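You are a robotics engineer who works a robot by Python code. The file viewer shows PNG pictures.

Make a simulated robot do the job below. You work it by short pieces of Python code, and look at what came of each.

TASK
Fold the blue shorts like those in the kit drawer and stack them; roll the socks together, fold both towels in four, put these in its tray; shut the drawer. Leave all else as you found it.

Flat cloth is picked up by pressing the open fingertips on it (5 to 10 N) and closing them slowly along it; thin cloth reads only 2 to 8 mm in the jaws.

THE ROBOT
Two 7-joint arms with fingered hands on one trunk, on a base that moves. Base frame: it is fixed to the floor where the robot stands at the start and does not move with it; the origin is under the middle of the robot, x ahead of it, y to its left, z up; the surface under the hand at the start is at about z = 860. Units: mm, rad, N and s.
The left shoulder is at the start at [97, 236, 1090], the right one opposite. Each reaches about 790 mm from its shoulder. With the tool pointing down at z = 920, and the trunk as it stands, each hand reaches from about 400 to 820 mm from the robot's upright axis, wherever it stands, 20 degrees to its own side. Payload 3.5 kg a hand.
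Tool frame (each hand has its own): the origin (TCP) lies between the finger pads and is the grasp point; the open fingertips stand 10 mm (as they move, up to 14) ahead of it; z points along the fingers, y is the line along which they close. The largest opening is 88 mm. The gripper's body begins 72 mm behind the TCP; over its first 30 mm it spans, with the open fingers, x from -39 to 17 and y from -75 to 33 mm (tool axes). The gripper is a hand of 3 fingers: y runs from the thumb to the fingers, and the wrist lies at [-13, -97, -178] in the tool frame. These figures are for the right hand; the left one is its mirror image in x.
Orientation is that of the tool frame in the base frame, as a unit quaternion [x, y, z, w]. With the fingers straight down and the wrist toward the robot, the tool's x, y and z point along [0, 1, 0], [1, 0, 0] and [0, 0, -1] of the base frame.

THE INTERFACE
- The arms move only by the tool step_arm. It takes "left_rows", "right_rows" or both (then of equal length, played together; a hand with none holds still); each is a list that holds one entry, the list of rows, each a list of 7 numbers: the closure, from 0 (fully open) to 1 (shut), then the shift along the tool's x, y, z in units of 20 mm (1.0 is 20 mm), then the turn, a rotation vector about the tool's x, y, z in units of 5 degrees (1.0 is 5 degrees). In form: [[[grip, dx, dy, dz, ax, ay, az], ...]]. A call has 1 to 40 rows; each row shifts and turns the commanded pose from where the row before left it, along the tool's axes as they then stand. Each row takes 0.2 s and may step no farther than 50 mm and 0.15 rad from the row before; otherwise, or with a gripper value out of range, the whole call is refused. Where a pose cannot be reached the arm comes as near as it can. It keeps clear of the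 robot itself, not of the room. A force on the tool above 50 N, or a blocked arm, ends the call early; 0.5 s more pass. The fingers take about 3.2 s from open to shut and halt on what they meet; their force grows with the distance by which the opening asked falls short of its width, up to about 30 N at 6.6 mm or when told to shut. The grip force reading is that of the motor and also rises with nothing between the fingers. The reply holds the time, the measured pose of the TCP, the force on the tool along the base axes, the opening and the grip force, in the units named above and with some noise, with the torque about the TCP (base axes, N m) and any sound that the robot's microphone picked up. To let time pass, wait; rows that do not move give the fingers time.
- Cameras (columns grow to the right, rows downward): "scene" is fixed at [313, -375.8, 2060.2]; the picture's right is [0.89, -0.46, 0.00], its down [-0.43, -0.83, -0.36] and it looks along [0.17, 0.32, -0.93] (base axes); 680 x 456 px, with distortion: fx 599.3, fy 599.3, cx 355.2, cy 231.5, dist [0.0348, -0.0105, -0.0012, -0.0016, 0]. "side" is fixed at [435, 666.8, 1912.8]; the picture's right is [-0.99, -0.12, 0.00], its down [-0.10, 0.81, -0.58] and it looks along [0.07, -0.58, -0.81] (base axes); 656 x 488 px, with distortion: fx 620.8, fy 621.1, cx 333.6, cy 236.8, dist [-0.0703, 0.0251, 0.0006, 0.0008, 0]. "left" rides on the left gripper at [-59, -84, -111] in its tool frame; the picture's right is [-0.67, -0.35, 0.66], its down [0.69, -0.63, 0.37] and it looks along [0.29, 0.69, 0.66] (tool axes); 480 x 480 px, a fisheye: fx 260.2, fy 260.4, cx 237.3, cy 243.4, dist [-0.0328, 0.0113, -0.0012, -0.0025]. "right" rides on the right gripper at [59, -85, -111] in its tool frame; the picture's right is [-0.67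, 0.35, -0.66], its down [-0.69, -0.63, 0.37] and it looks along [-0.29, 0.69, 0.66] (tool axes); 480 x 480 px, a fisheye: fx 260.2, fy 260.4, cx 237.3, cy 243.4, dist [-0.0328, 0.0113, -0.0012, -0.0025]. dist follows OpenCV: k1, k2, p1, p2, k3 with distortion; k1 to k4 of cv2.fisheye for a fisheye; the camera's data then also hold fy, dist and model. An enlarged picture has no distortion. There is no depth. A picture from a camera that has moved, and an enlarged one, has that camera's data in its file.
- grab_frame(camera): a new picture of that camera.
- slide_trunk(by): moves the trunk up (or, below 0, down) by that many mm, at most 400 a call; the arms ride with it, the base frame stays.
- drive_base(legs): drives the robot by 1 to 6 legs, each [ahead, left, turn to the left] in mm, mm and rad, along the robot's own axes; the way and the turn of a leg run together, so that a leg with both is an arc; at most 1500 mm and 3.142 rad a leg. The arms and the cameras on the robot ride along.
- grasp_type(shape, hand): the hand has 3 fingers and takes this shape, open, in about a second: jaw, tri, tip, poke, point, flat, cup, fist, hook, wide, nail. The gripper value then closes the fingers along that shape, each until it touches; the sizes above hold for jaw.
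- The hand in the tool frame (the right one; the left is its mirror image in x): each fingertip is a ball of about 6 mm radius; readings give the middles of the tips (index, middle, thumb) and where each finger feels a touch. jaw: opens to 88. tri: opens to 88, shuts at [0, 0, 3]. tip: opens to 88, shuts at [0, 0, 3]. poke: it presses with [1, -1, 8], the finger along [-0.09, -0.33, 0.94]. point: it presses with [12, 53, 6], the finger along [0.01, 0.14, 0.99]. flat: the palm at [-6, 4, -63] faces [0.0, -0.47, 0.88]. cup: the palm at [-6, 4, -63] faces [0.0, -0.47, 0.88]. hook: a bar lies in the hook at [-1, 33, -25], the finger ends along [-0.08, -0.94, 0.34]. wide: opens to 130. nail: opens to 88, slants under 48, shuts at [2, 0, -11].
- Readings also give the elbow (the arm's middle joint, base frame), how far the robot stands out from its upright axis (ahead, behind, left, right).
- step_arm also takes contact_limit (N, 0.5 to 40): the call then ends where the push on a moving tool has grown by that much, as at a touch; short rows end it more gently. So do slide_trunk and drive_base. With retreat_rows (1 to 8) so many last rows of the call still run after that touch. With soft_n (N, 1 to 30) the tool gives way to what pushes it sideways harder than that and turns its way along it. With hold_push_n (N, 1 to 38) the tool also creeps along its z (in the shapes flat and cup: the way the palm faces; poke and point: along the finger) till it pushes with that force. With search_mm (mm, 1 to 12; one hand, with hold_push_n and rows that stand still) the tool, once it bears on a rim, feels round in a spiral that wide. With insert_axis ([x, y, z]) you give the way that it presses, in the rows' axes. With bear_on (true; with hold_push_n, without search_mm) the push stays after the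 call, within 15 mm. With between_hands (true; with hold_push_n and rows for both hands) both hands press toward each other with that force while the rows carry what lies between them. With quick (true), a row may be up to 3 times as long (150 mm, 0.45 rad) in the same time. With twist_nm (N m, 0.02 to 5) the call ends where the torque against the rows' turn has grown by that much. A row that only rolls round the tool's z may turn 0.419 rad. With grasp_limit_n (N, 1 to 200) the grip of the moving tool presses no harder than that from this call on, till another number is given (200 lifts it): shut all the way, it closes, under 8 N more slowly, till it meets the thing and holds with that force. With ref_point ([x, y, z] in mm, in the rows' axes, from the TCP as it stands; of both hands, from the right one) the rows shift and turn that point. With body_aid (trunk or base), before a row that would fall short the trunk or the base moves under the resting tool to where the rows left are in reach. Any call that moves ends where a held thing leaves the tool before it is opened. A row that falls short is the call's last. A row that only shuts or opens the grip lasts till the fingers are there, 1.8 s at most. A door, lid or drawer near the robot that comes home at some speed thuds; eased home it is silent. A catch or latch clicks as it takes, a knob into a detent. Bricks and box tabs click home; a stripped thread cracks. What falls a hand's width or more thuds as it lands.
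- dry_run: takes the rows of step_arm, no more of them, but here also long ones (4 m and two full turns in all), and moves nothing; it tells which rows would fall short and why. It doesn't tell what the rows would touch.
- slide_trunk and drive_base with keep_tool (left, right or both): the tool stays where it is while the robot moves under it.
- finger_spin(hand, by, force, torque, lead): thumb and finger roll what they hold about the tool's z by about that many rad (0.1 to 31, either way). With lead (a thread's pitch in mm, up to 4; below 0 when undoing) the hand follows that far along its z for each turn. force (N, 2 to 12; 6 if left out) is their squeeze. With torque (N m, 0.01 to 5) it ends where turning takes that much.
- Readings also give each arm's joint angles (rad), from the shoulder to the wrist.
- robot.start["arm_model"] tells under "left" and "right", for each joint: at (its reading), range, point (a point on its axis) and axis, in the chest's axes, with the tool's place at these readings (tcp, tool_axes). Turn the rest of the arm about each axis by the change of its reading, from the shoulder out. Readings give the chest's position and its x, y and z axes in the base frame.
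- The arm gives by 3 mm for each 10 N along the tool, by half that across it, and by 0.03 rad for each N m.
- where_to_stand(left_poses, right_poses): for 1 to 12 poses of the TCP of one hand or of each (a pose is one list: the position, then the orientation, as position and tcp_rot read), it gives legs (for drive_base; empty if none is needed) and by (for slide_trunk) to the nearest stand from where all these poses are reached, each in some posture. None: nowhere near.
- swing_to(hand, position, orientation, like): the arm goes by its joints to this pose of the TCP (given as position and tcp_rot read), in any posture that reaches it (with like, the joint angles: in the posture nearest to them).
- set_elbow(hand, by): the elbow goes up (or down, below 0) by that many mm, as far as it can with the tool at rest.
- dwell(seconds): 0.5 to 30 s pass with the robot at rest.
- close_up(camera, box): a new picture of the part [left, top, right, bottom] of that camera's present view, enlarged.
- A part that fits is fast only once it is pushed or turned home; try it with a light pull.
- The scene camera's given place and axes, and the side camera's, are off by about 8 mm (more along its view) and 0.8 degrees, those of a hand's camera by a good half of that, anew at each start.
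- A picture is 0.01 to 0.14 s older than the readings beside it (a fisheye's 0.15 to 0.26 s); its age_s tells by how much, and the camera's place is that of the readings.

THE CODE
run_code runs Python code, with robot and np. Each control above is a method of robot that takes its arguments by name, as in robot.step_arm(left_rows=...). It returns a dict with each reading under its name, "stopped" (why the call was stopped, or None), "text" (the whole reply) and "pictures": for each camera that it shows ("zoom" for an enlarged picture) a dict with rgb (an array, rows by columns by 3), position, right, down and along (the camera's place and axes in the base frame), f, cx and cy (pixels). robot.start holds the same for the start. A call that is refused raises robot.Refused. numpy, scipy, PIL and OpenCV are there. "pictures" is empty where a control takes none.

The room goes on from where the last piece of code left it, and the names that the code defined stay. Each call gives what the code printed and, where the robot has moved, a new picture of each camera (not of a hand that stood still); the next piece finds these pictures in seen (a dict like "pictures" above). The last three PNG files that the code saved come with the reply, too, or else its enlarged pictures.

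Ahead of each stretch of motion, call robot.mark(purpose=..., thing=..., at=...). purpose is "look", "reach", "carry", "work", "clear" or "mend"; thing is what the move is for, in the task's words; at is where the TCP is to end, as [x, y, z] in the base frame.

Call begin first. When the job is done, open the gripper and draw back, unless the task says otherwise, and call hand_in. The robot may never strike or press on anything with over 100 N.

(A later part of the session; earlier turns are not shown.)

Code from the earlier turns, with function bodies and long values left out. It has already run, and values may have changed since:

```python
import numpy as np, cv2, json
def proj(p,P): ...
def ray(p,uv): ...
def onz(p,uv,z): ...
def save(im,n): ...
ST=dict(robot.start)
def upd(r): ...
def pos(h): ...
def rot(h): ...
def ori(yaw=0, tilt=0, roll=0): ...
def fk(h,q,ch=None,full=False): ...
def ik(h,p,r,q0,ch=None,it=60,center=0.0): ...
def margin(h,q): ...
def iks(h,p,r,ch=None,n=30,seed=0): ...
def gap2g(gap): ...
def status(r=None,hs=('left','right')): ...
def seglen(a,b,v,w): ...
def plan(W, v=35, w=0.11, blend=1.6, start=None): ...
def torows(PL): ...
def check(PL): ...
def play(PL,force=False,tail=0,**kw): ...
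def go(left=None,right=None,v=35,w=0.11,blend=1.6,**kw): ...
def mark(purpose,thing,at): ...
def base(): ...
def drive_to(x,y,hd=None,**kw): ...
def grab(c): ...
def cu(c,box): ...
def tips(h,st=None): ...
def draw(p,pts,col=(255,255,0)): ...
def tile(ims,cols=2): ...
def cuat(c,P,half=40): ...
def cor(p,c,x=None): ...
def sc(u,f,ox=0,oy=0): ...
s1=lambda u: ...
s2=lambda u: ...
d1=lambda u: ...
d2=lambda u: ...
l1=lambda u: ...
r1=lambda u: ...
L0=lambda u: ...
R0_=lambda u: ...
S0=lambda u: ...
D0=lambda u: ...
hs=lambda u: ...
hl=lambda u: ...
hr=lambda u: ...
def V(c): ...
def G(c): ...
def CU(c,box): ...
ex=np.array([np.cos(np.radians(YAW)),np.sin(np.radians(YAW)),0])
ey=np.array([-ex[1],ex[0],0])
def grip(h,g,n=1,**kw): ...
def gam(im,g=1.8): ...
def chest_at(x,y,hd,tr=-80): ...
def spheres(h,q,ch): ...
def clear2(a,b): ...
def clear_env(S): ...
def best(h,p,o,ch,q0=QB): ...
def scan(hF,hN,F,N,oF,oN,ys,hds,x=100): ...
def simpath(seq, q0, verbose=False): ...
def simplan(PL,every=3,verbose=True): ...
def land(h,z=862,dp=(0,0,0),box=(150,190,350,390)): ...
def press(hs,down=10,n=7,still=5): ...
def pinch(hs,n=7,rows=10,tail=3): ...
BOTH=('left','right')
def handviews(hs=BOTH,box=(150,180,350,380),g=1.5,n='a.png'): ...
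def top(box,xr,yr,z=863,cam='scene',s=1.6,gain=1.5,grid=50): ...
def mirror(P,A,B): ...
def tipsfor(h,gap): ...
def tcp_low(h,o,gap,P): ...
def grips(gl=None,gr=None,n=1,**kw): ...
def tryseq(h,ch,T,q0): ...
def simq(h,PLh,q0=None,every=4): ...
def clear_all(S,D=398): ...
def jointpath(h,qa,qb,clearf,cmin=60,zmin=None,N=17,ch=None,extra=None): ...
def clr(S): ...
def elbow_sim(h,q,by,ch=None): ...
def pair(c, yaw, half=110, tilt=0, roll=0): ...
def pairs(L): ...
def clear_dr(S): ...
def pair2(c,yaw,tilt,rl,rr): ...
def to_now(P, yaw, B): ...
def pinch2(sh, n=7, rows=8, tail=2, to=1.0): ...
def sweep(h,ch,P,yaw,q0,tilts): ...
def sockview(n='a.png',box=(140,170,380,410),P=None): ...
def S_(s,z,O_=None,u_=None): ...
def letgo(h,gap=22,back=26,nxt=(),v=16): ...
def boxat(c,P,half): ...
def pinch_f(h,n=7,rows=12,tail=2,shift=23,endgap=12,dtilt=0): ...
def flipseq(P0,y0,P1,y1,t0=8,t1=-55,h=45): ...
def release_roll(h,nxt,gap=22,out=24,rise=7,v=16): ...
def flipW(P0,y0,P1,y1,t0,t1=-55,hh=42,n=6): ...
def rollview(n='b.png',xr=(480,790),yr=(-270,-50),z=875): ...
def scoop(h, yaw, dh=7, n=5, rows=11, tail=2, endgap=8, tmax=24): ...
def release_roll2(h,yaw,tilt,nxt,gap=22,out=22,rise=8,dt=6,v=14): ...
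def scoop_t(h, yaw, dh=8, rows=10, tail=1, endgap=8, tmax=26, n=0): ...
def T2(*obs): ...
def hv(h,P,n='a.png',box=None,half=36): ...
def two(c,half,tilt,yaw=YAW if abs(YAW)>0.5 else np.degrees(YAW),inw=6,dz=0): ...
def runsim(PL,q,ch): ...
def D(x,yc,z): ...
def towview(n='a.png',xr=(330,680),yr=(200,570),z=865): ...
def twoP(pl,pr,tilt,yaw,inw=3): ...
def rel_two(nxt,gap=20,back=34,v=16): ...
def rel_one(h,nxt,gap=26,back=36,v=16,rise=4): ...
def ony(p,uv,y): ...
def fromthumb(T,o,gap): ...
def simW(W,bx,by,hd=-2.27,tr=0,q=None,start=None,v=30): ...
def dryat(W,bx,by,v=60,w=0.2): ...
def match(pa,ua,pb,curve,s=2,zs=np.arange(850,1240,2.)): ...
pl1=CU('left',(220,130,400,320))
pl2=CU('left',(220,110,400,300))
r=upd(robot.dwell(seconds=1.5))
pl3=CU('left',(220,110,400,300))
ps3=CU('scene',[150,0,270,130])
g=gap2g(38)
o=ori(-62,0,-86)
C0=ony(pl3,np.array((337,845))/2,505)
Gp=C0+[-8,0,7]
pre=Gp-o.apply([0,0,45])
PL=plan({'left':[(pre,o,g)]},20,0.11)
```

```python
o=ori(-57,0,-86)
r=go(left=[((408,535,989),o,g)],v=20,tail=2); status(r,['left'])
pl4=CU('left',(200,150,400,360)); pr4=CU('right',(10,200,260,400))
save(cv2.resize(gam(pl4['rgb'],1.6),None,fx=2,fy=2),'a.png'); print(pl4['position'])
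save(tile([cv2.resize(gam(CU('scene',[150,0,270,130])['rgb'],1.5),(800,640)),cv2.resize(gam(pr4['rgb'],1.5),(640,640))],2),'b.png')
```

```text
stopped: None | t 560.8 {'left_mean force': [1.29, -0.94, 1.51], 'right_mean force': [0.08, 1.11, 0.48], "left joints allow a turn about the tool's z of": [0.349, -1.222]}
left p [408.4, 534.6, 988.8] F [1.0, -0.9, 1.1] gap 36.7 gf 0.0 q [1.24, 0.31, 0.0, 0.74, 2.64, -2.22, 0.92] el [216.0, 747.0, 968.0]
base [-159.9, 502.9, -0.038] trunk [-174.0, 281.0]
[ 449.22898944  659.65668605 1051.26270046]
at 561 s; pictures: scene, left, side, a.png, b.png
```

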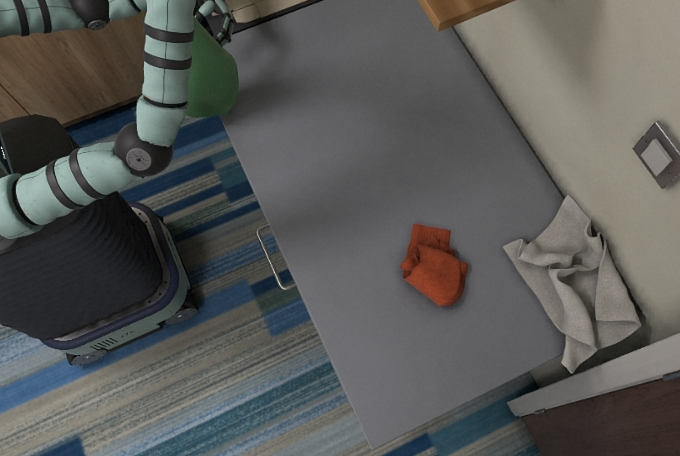

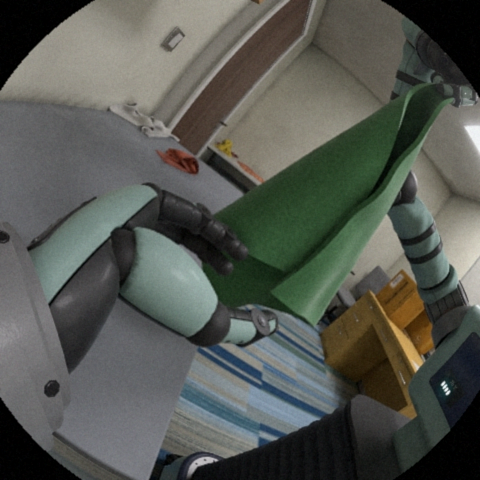

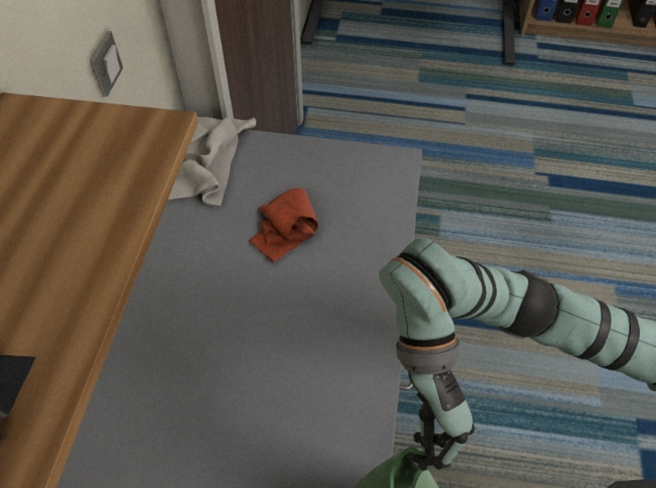

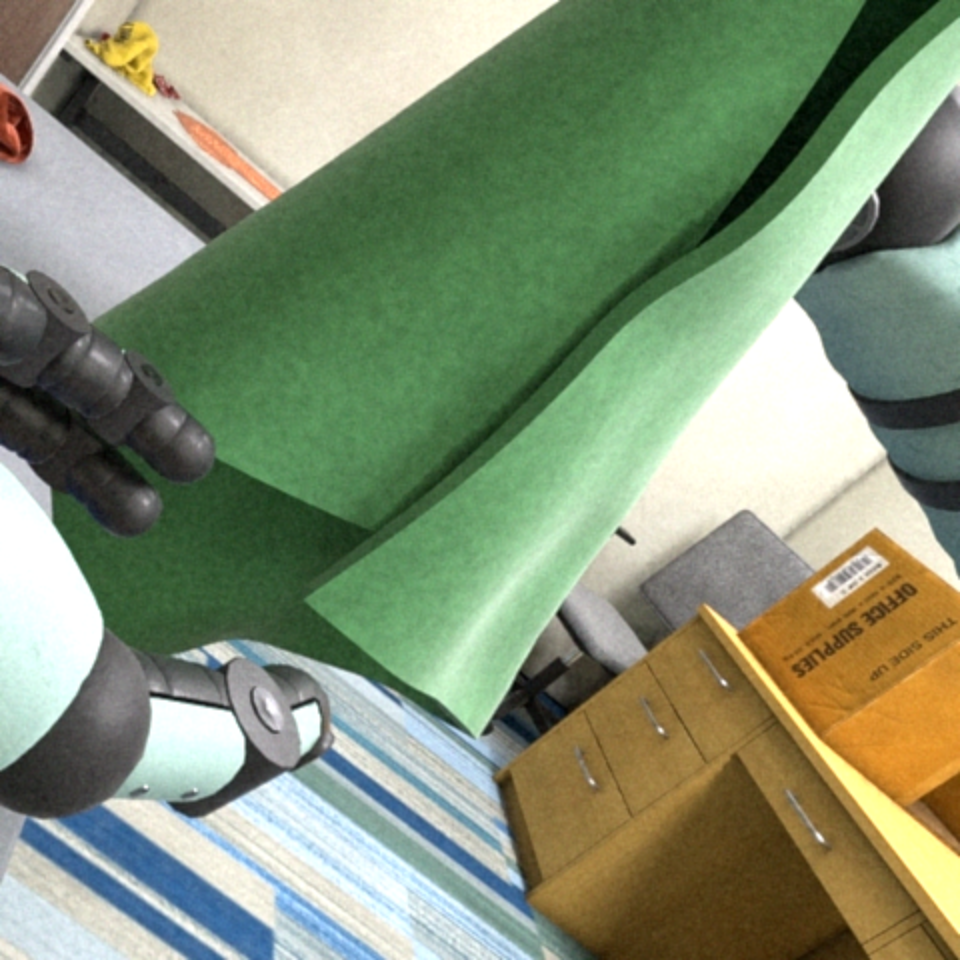

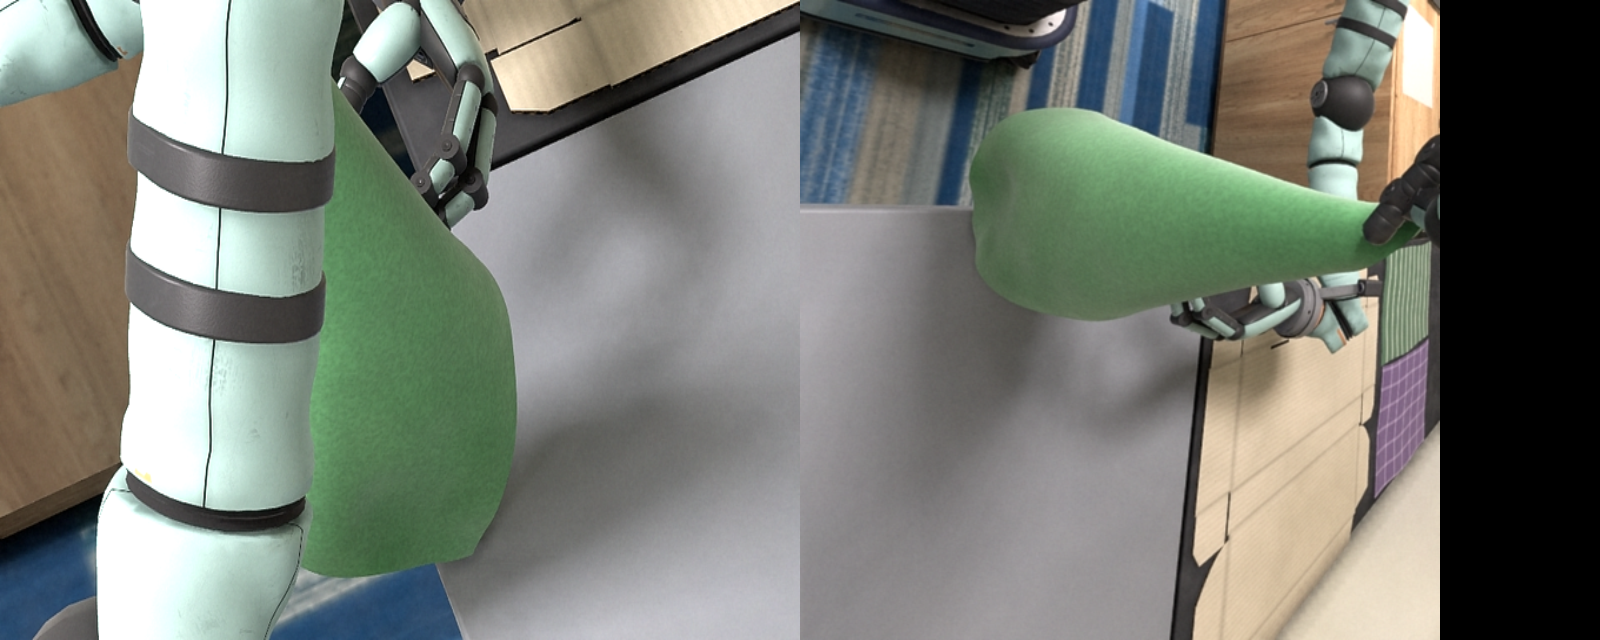

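```python
print('corner',T2((pl3,(337,845),2),(pl4,(306,598),2)))
print('right bottom',T2((pl3,(580,880),2),(pl4,(478,737),2)))
def match2(pa,ua,pb,curve,s=2):
    cv=np.vstack([np.linspace(curve[i],curve[i+1],40) for i in range(len(curve)-1)])
    o_,d=ray(pa,np.array(ua)/s); Ps=np.array([o_+d*t for t in np.arange(80,400,1.)]); uv=proj(pb,Ps)*s
    dd=np.linalg.norm(uv[:,None]-cv[None],axis=2).min(1); i=dd.argmin(); return Ps[i].round(),dd[i].round(1)
cA=np.array([(140,415),(215,458),(290,495),(372,530),(420,550)],float)
for u in [(160,750),(220,764),(290,773),(370,776)]: print('inner edge',match2(pl3,u,pl4,cA))
cB=np.array([(306,598),(350,638),(400,678),(440,705),(478,737)],float)
for u in [(380,862),(430,878),(490,879)]: print('C lower edge',match2(pl3,u,pl4,cB))
```

```text
corner (array([380.5, 504.8, 982.5]), [0.1, 0.1])
right bottom (array([301.2, 461.2, 961. ]), [0.2, 0.2])
inner edge (array([425., 501., 990.]), np.float64(0.8))
inner edge (array([412., 503., 993.]), np.float64(0.8))
inner edge (array([397., 502., 996.]), np.float64(0.5))
inner edge (array([379., 498., 999.]), np.float64(0.9))
C lower edge (array([370., 504., 981.]), np.float64(0.4))
C lower edge (array([357., 503., 981.]), np.float64(0.7))
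C lower edge (array([338., 489., 974.]), np.float64(0.2))
at 561 s; pictures: none, as the robot has not moved
```

```python
g=gap2g(22)
for yw,rl in [(-72,-105),(-68,-100),(-65,-100),(-62,-95)]:
    o=ori(yw,0,rl); Gp=np.array([372,507,987.5])
    PL=plan({'left':[((392,513,981),o,g),(Gp,o,g)]},12,0.11); print(yw,rl,[s[:120] for s in check(PL)],(Gp+o.apply([-5,17,3])).round(),(Gp+o.apply([0,-17,3])).round())
```

```text
-72 -105 ['left hand would fall short: row 4, 5 (row 4: the arm is stretched; short by 6.0 mm and 0.087 rad; another posture of the'] [376. 490. 993.] [364. 522. 988.]
-68 -100 ['every row is in reach'] [376. 490. 993.] [363. 522. 988.]
-65 -100 ['every row is in reach'] [377. 491. 993.] [362. 521. 988.]
-62 -95 ['every row is in reach'] [378. 491. 993.] [361. 521. 988.]
at 561 s; pictures: scene, side
```

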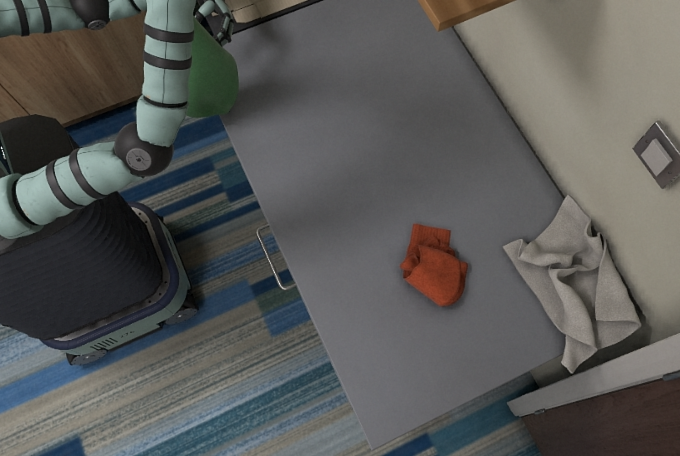

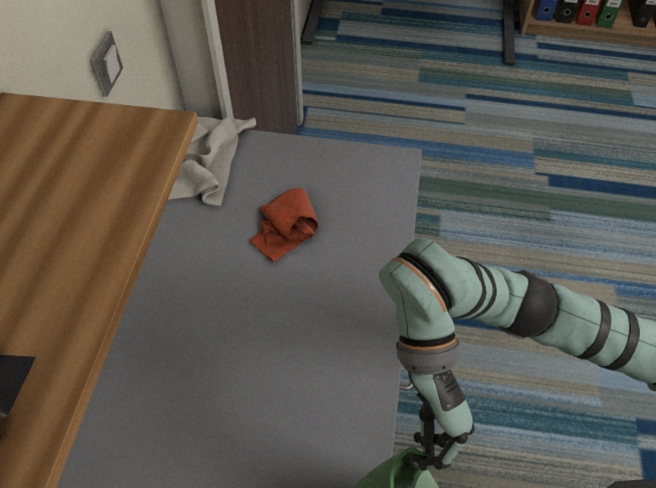

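```python
g=gap2g(21); o=ori(-68,0,-100); Gp=np.array([370.5,510,987])
r=go(left=[((390,515,980),o,g),(Gp,o,g)],v=10,tail=2); status(r,['left'])
pl5=CU('left',(190,200,340,350))
save(cv2.resize(gam(pl5['rgb'],1.7),None,fx=2,fy=2),'a.png')
```

```text
stopped: None | t 562.9 {'left_mean force': [1.64, -1.8, 1.34], 'right_mean force': [-0.01, 1.03, 0.02], "left joints allow a turn about the tool's z of": [0.349, -0.524]}
left p [370.6, 510.2, 986.4] F [1.6, -1.8, 1.1] gap 20.4 gf 0.0 q [1.22, 0.13, 0.21, 0.69, 2.81, -2.55, 1.29] el [205.0, 702.0, 949.0]
base [-160.0, 502.9, -0.038] trunk [-174.0, 281.0]
at 563 s; pictures: scene, left, side, a.png
```

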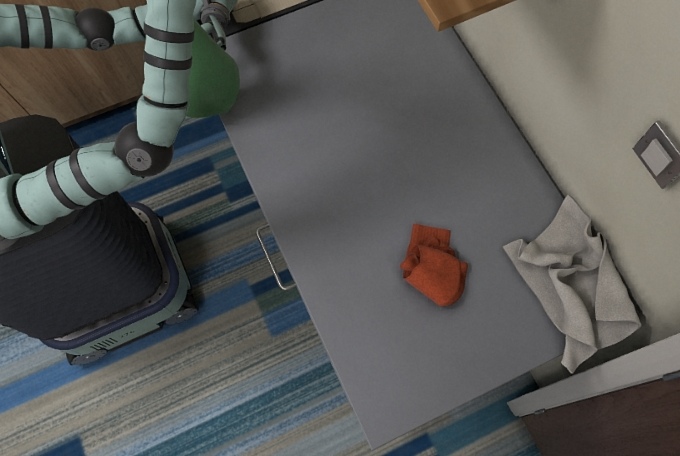

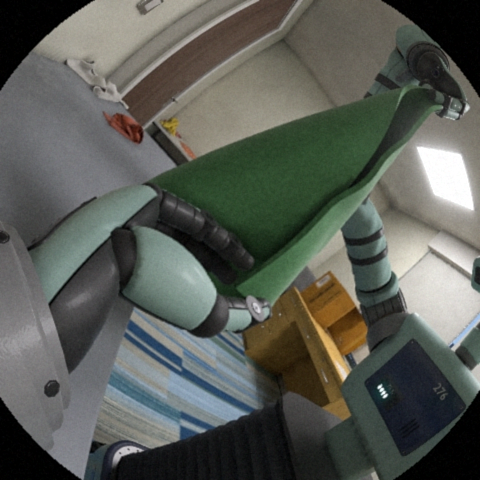

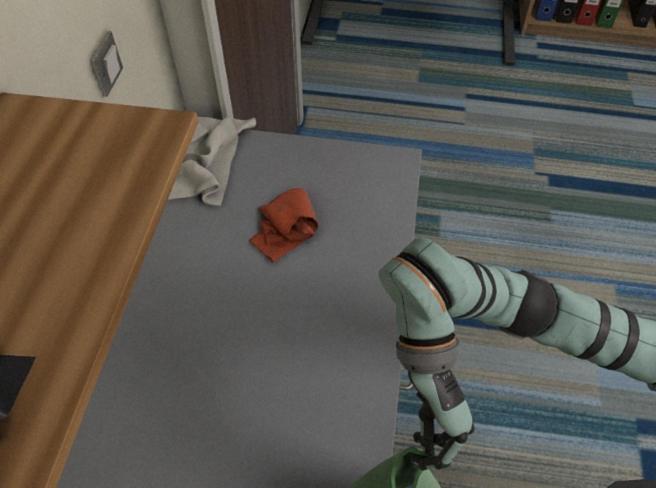

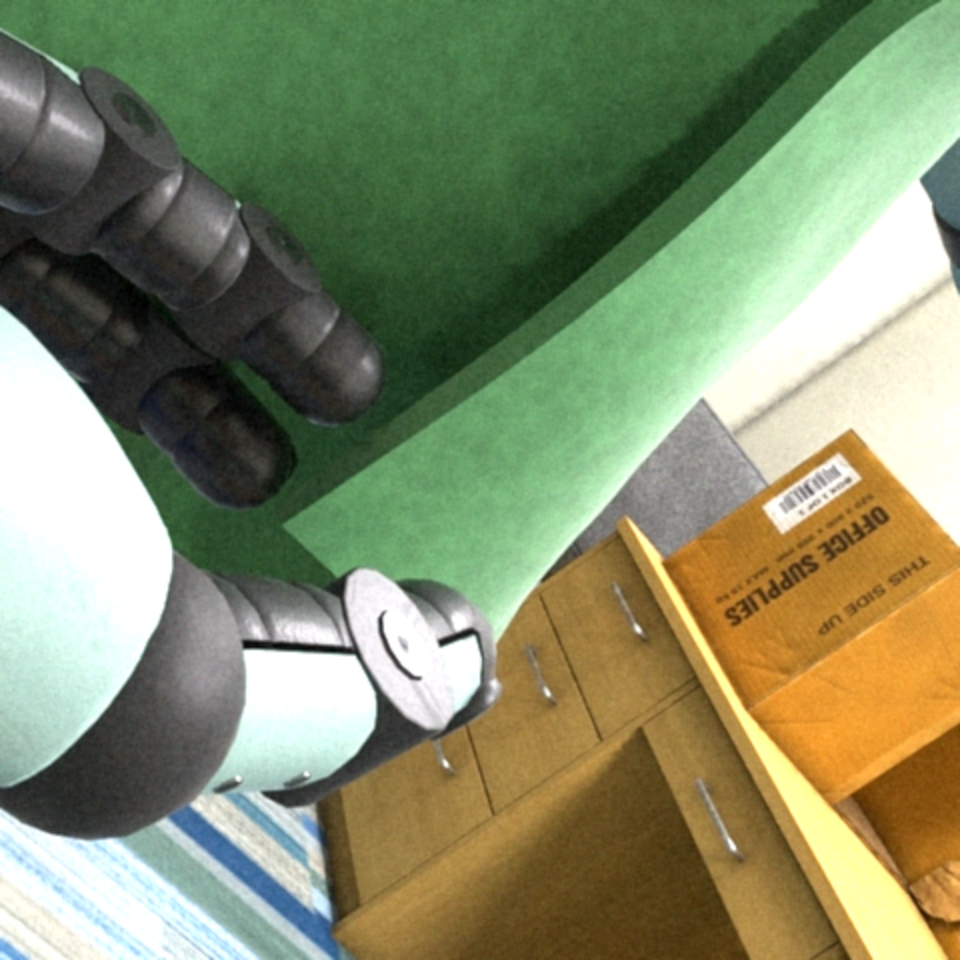

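```python
o=rot('left'); p=pos('left')
for z in (981,982.5,984):
    P=onz(pl5,np.array((283,526))/2,z); print(P.round(1),o.inv().apply(P-p).round(1))
print(ST['left_fingertips'],pl5['position'])
for u in [(400,450),(520,365),(640,278)]:
    print([o.inv().apply(ony(pl5,np.array(u)/2,y)-p).round().tolist() for y in (505,498,491)])
```

```text
[371.7 508.6 981. ] [ 5.2  1.9 -1.4]
[374.4 513.  982.5] [ 3.  -1.2 -5.2]
[377.1 517.4 984. ] [ 0.8 -4.2 -9. ]
[[-5.1, 16.9, 3.7], [8.5, 16.7, 2.9], [0.0, -17.0, 2.7]] [ 446.0613285   629.67145131 1022.23854976]
[[-7.0, 4.0, 5.0], [-4.0, 9.0, 12.0], [-1.0, 14.0, 18.0]]
[[-21.0, 4.0, 8.0], [-19.0, 9.0, 15.0], [-17.0, 14.0, 21.0]]
[[-35.0, 4.0, 11.0], [-34.0, 9.0, 18.0], [-33.0, 13.0, 24.0]]
at 563 s; pictures: none, as the robot has not moved
```

```python
tg=p+o.apply([-4,1,13])
r=go(left=[(tg,o,gap2g(14))],v=7)
r=pinch(['left'],0,3,2); status(r,['left'])
pl5=CU('left',(190,200,340,350))
save(cv2.resize(gam(pl5['rgb'],1.7),None,fx=2,fy=2),'a.png')
```

```text
STOP stopped in row 4 (left hand): the held thing left the tool; the commanded pose is now the measured one
stopped: None | t 566.7 {'left_mean force': [1.95, -0.7, 0.71], 'right_mean force': [0.1, 0.99, 0.03], "left joints allow a turn about the tool's z of": [0.349, -0.524]}
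left p [359.3, 504.0, 992.9] F [1.9, -0.8, 0.9] gap 0.3 gf 30.0 q [1.16, 0.13, 0.15, 0.82, 2.8, -2.45, 1.28] el [196.0, 705.0, 934.0]
base [-159.9, 502.9, -0.038] trunk [-174.0, 281.0]
at 567 s; pictures: scene, left, side, a.png
```

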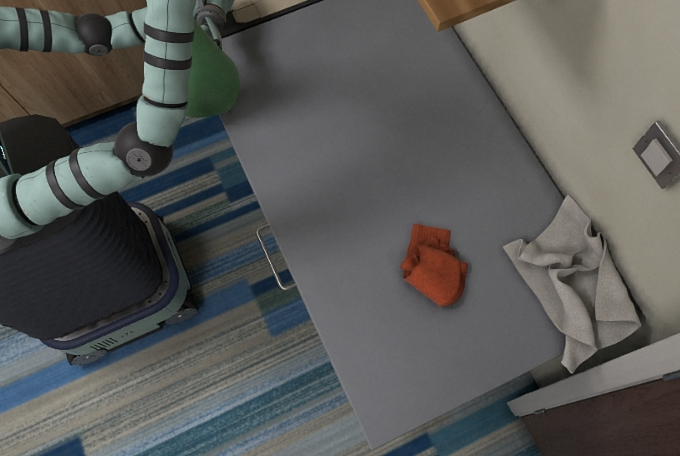

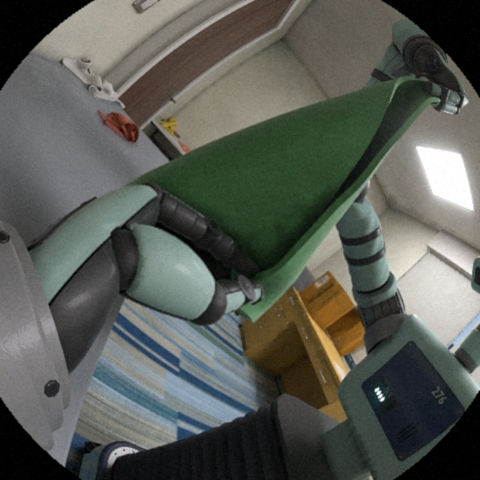

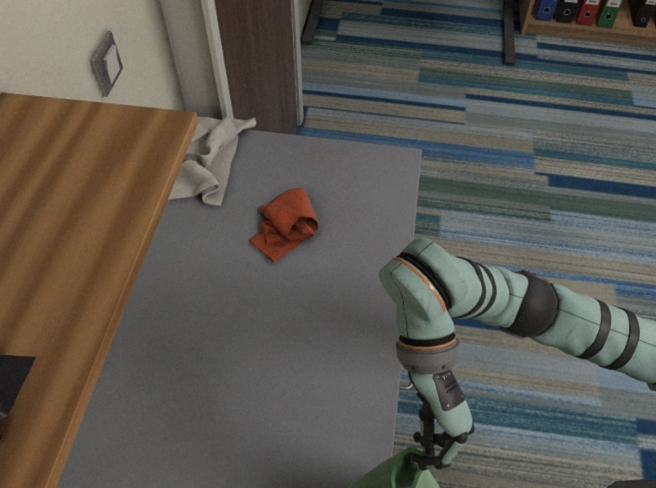

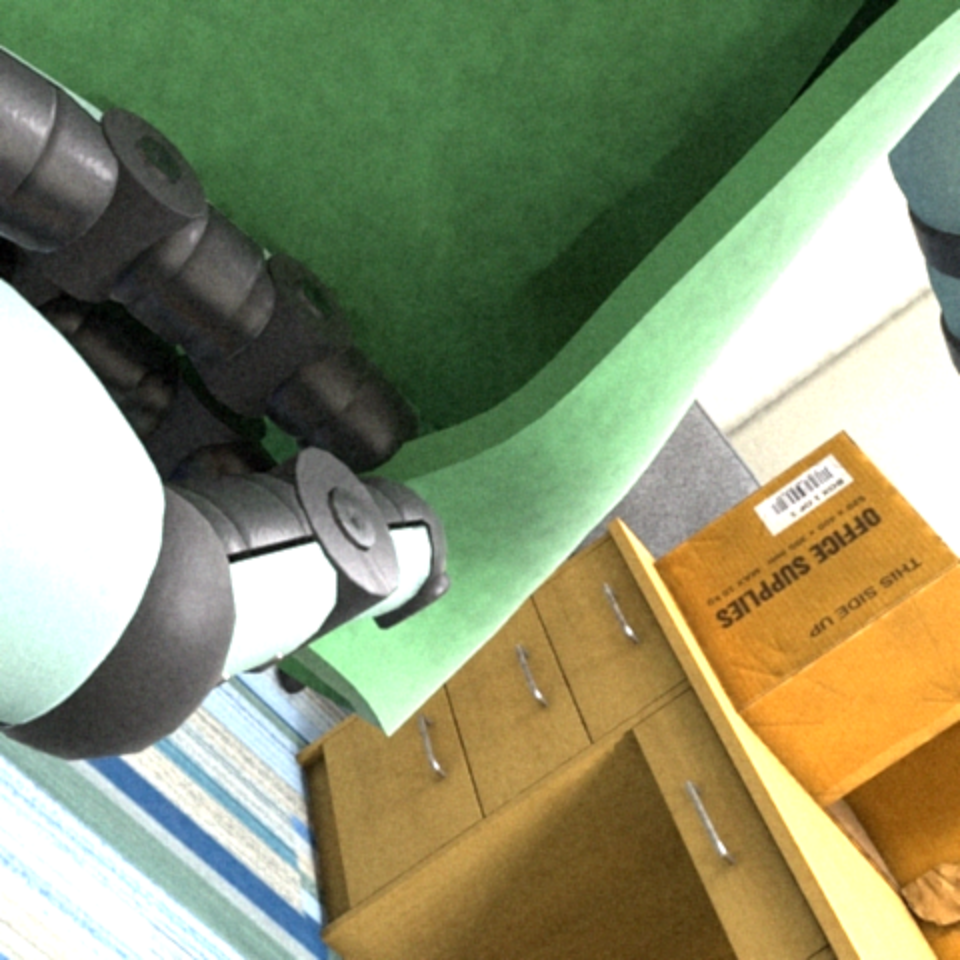

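```python
W={'left':[((378,535,1010),ori(-58,0,-88),1.0),((405,580,1060),ori(-38,3,-60),1.0),((430,610,1110),ori(-20,8,-30),1.0),((440,622,1140),ori(-6,10,-10),1.0)],
   'right':[((375,432,1212),ori(115,3,-18),1.0),((400,415,1190),ori(75,10,-5),1.0),((420,402,1160),ori(35,10,8),1.0),((431,396,1140),ori(2,10,18),1.0)]}
PL=plan(W,28,0.11); print(len(PL['left']),check(PL),simplan(PL,verbose=False),[int(np.linalg.norm(a[0]-b[0])) for a,b in zip(PL['left'],PL['right'])])
mark('mend','green towel',(440,622,1140))
r=play(PL,tail=3); status(r,BOTH)
save(tile([cv2.resize(gam(CU('scene',[160,0,320,130])['rgb'],1.5),(800,640)),cv2.resize(gam(G('left')['rgb'],1.4),(640,640)),cv2.resize(gam(G('right')['rgb'],1.4),(640,640))],2),'a.png')
```

```text
23 ['every row is in reach'] [132.68  36.54   0.03] [232, 230, 228, 226, 222, 217, 214, 211, 210, 209, 209, 207, 207, 207, 208, 210, 213, 215, 217, 219, 222, 225, 226]
stopped: None | t 573.3 {'left_mean force': [1.6, -1.09, -1.53], 'right_mean force': [-0.99, -0.25, 0.54], "left joints allow a turn about the tool's z of": [1.92, -1.571], "right joints allow a turn about the tool's z of": [1.571, -2.094]}
left p [439.4, 622.2, 1139.9] F [1.4, -1.0, -1.6] gap 0.0 gf 29.8 q [1.44, 0.61, -0.15, 1.74, 1.69, -2.47, 1.64] el [232.0, 809.0, 1054.0]
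right p [431.2, 398.1, 1139.7] F [-1.2, -1.0, 0.4] gap 0.0 gf 30.2 q [1.68, 0.94, -0.74, 1.72, 1.68, -1.71, 1.63] el [183.0, 110.0, 1145.0]
base [-160.0, 502.9, -0.038] trunk [-174.0, 281.0]
at 573 s; pictures: scene, right, left, side, a.png
```

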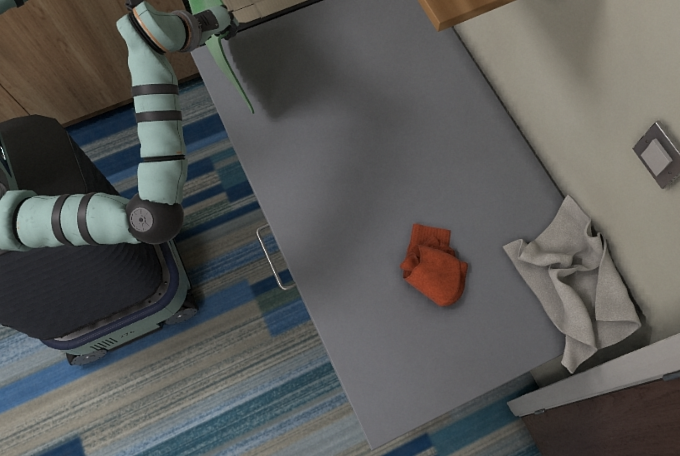

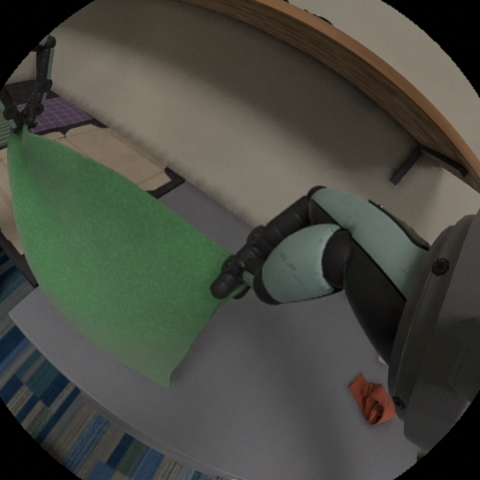

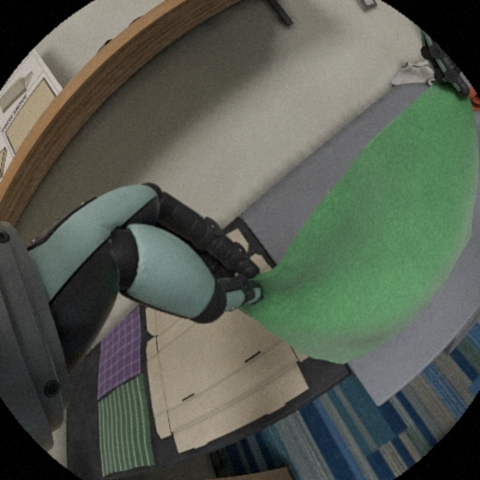

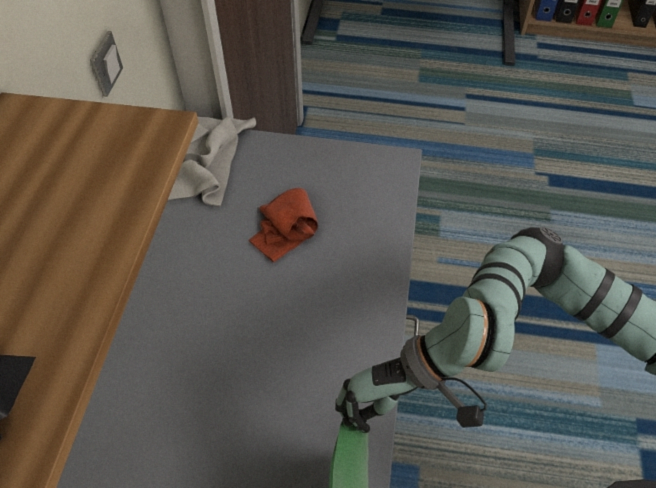

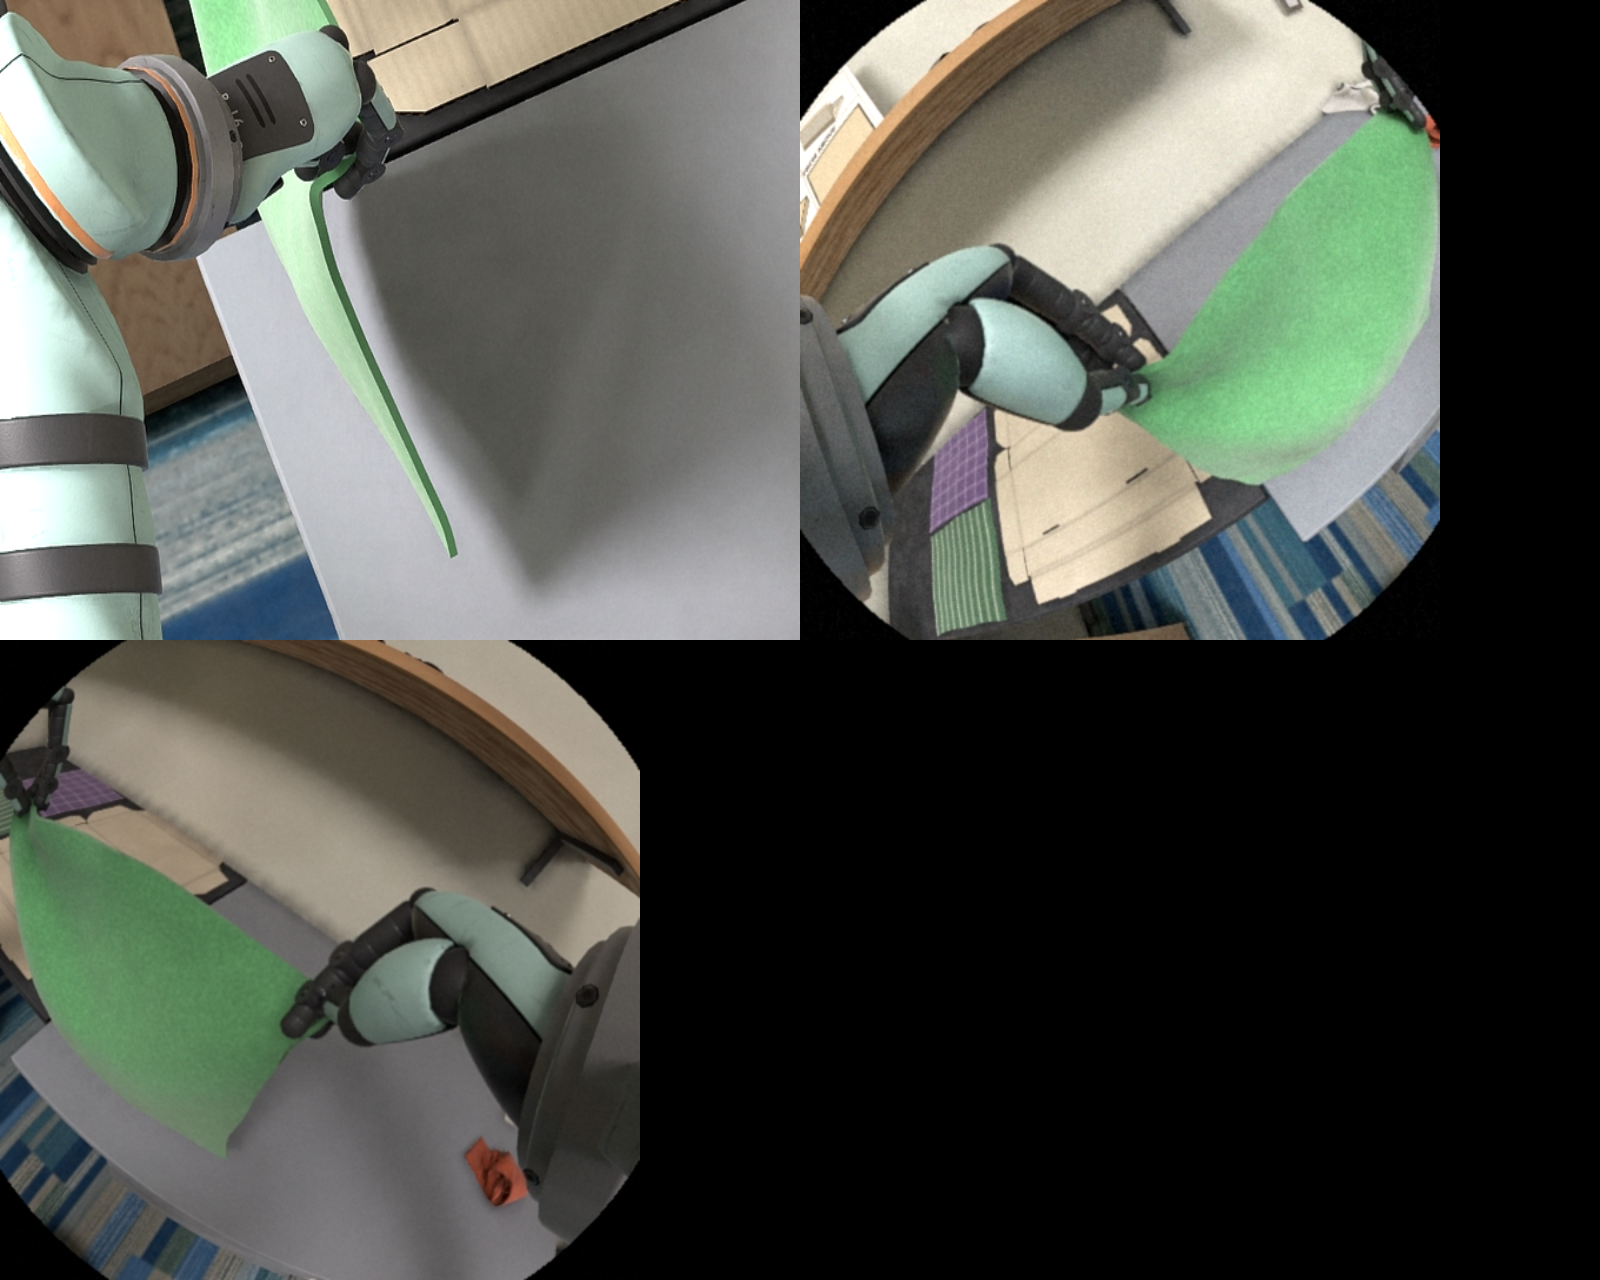

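```python
pr=CU('right',(100,240,290,420)); ps=CU('scene',[190,10,280,125]); pl=CU('left',(200,240,380,390)); pr2=CU('right',(0,90,110,330))
save(tile([cv2.resize(gam(pr['rgb'],1.7),(640,640)),cv2.resize(gam(pl['rgb'],1.5),(640,640)),cv2.resize(gam(pr2['rgb'],1.7),(640,640)),cv2.resize(gam(CU('side',[310,380,410,480])['rgb'],1.5),(640,476))],2),'a.png')
save(cv2.resize(gam(ps['rgb'],1.5),None,fx=2,fy=2),'b.png')
print(ST['right_fingertips'],ST['left_fingertips'])
```

```text
[[4.4, -8.1, -3.9], [-9.2, 5.0, 2.7], [0.5, 15.1, -7.8]] [[-5.2, 7.7, 3.6], [7.8, 0.5, 0.3], [-1.0, -5.1, 1.8]]
at 574 s; pictures: a.png, b.png
```

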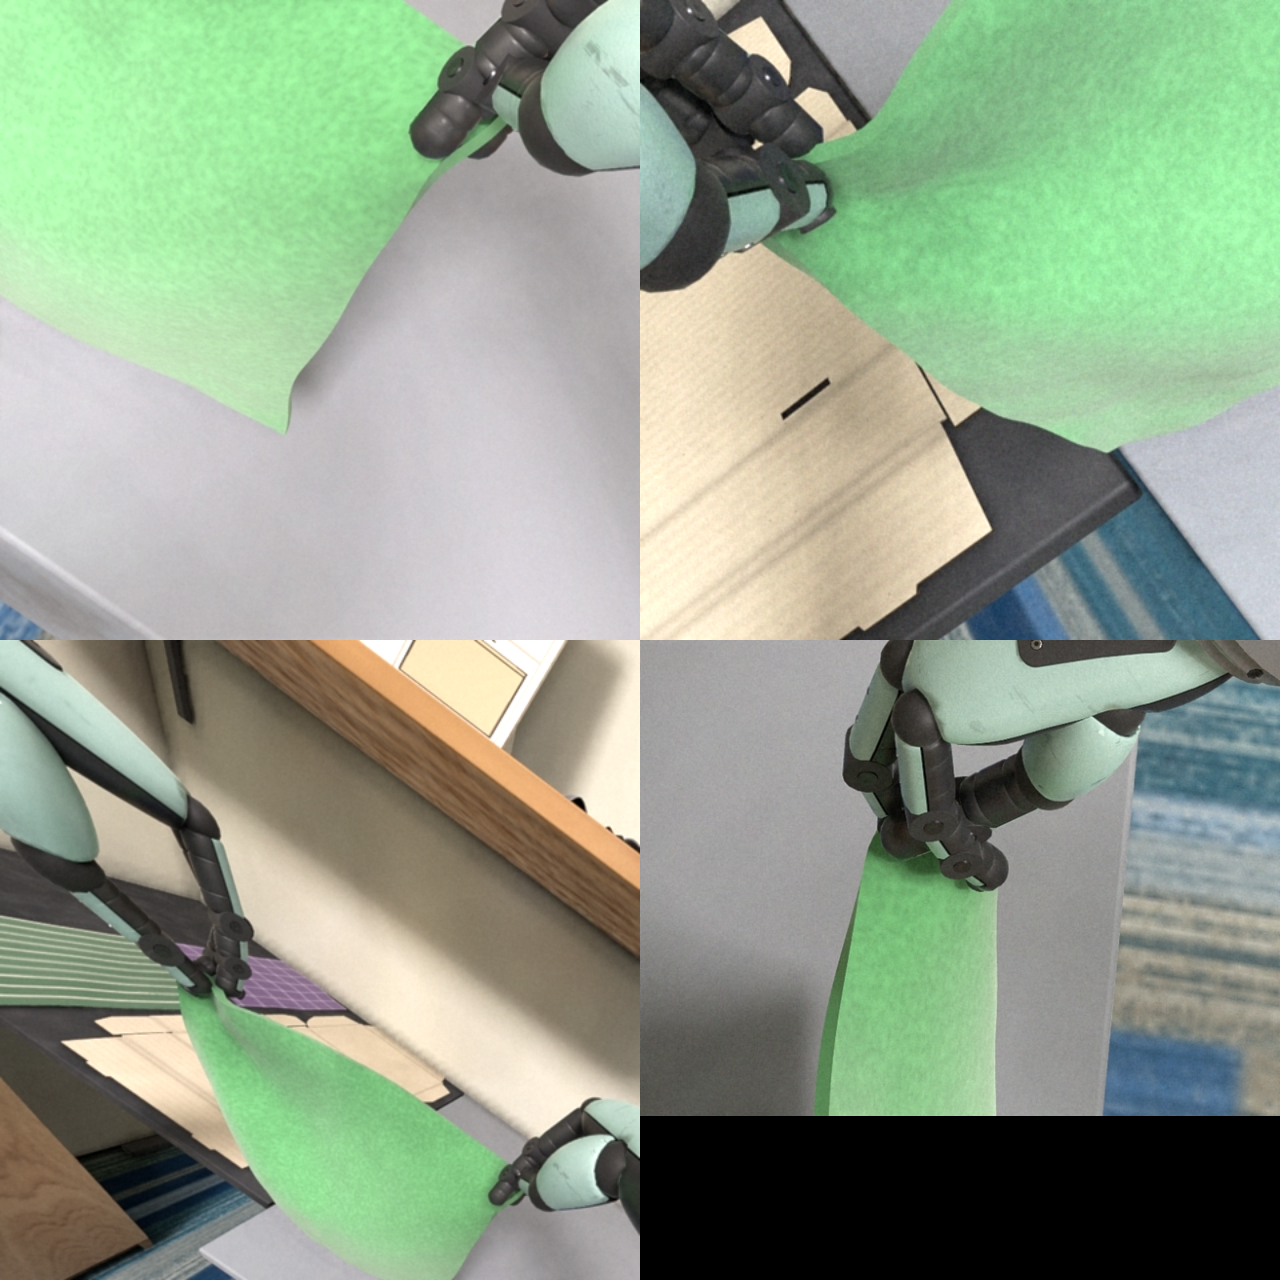

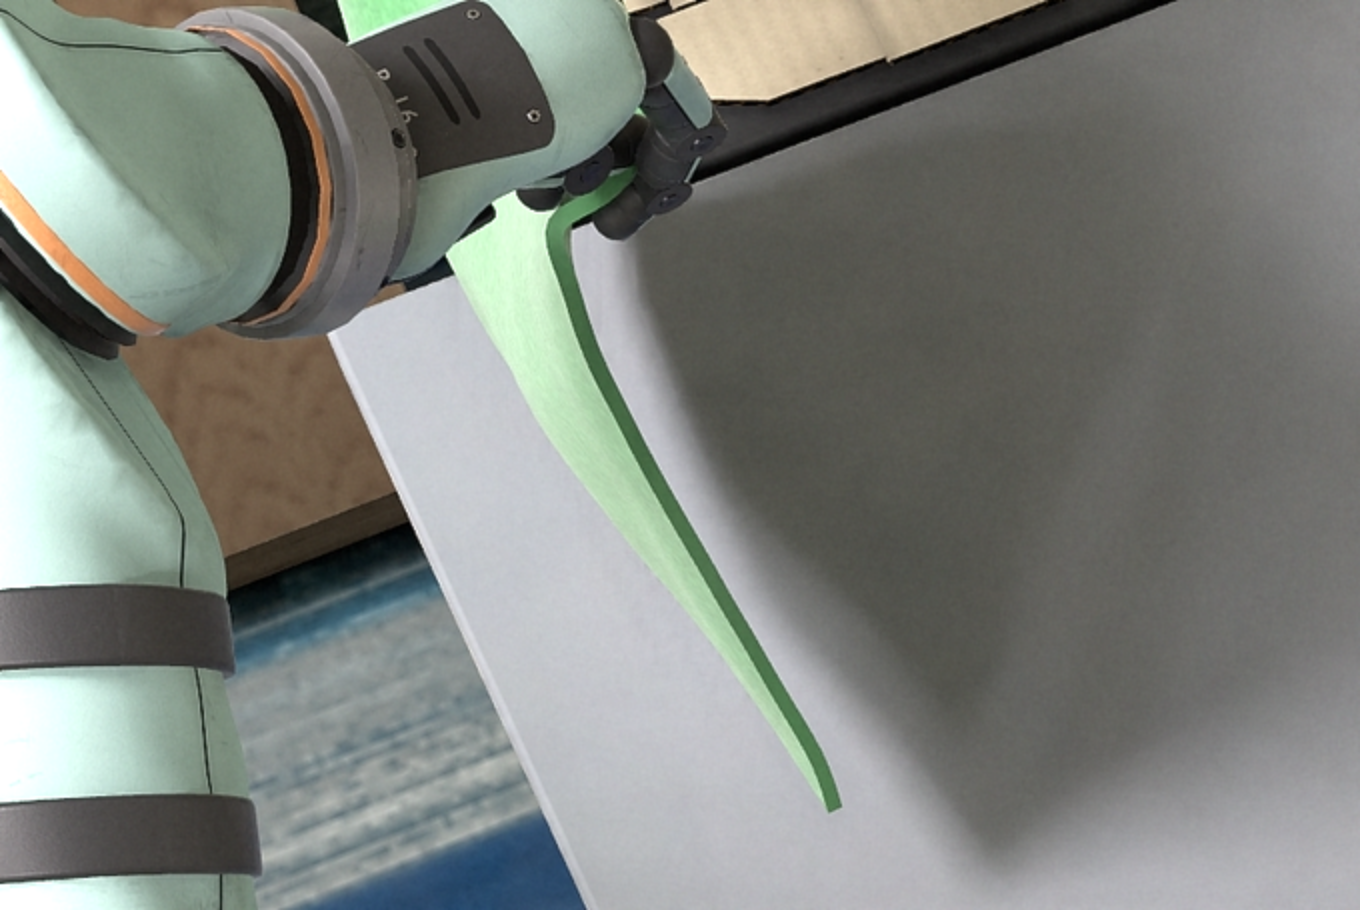

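```python
print('bottom right',T2((pr,(286,434),640/480),(ps,(835,810),2)))
for z in (895,905,915): print('bottom left',onz(pl,np.array((1108-640,452))/(640/480),z).round())
print(ex,ey)
```

```text
bottom right (array([440.1, 363.9, 909. ]), [0.7, 0.7])
bottom left [452. 626. 895.]
bottom left [449. 625. 905.]
bottom left [445. 624. 915.]
[ 0.99921527 -0.03960861  0.        ] [0.03960861 0.99921527 0.        ]
at 574 s; pictures: none, as the robot has not moved
```

```python
def gW(x,h,t,dy=0): return {'left':(np.array([x+9,637+dy,860+h+2]),ori(-6,t,-8),1.0),'right':(np.array([x,413+dy,860+h]),ori(2,t,14),1.0)}
seq=[gW(385,285,10),gW(338,255,8),gW(335,200,5),gW(380,190,0),gW(420,165,-5),gW(455,135,-8),gW(485,108,-8)]
PL=plan({h:[s[h] for s in seq] for h in BOTH},20,0.11); print(len(PL['left']),check(PL),simplan(PL,verbose=False))
mark('work','green towel',seq[-1]['right'][0])
r=play(PL,tail=1); status(r,BOTH)
towview('a.png',(320,620),(340,680),864)
```

```text
19 ['every row is in reach'] [111.63 153.69   0.32]
stopped: None | t 577.9 {"left joints allow a turn about the tool's z of": [1.396, -1.222], "right joints allow a turn about the tool's z of": [1.222, -1.396]}
left p [493.8, 636.2, 970.6] F [-0.8, 0.3, 0.8] gap 0.0 gf 30.2 q [1.27, 0.57, -0.29, 1.4, 1.48, -2.13, 1.28] el [219.0, 809.0, 1001.0]
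right p [485.4, 414.1, 967.9] F [-1.6, -0.2, -0.4] gap 0.0 gf 29.9 q [1.54, 0.69, -0.87, 1.34, 1.62, -1.62, 1.4] el [210.0, 163.0, 1075.0]
base [-160.0, 502.9, -0.038] trunk [-174.0, 281.0]
at 578 s; pictures: scene, right, left, side, a.png
```

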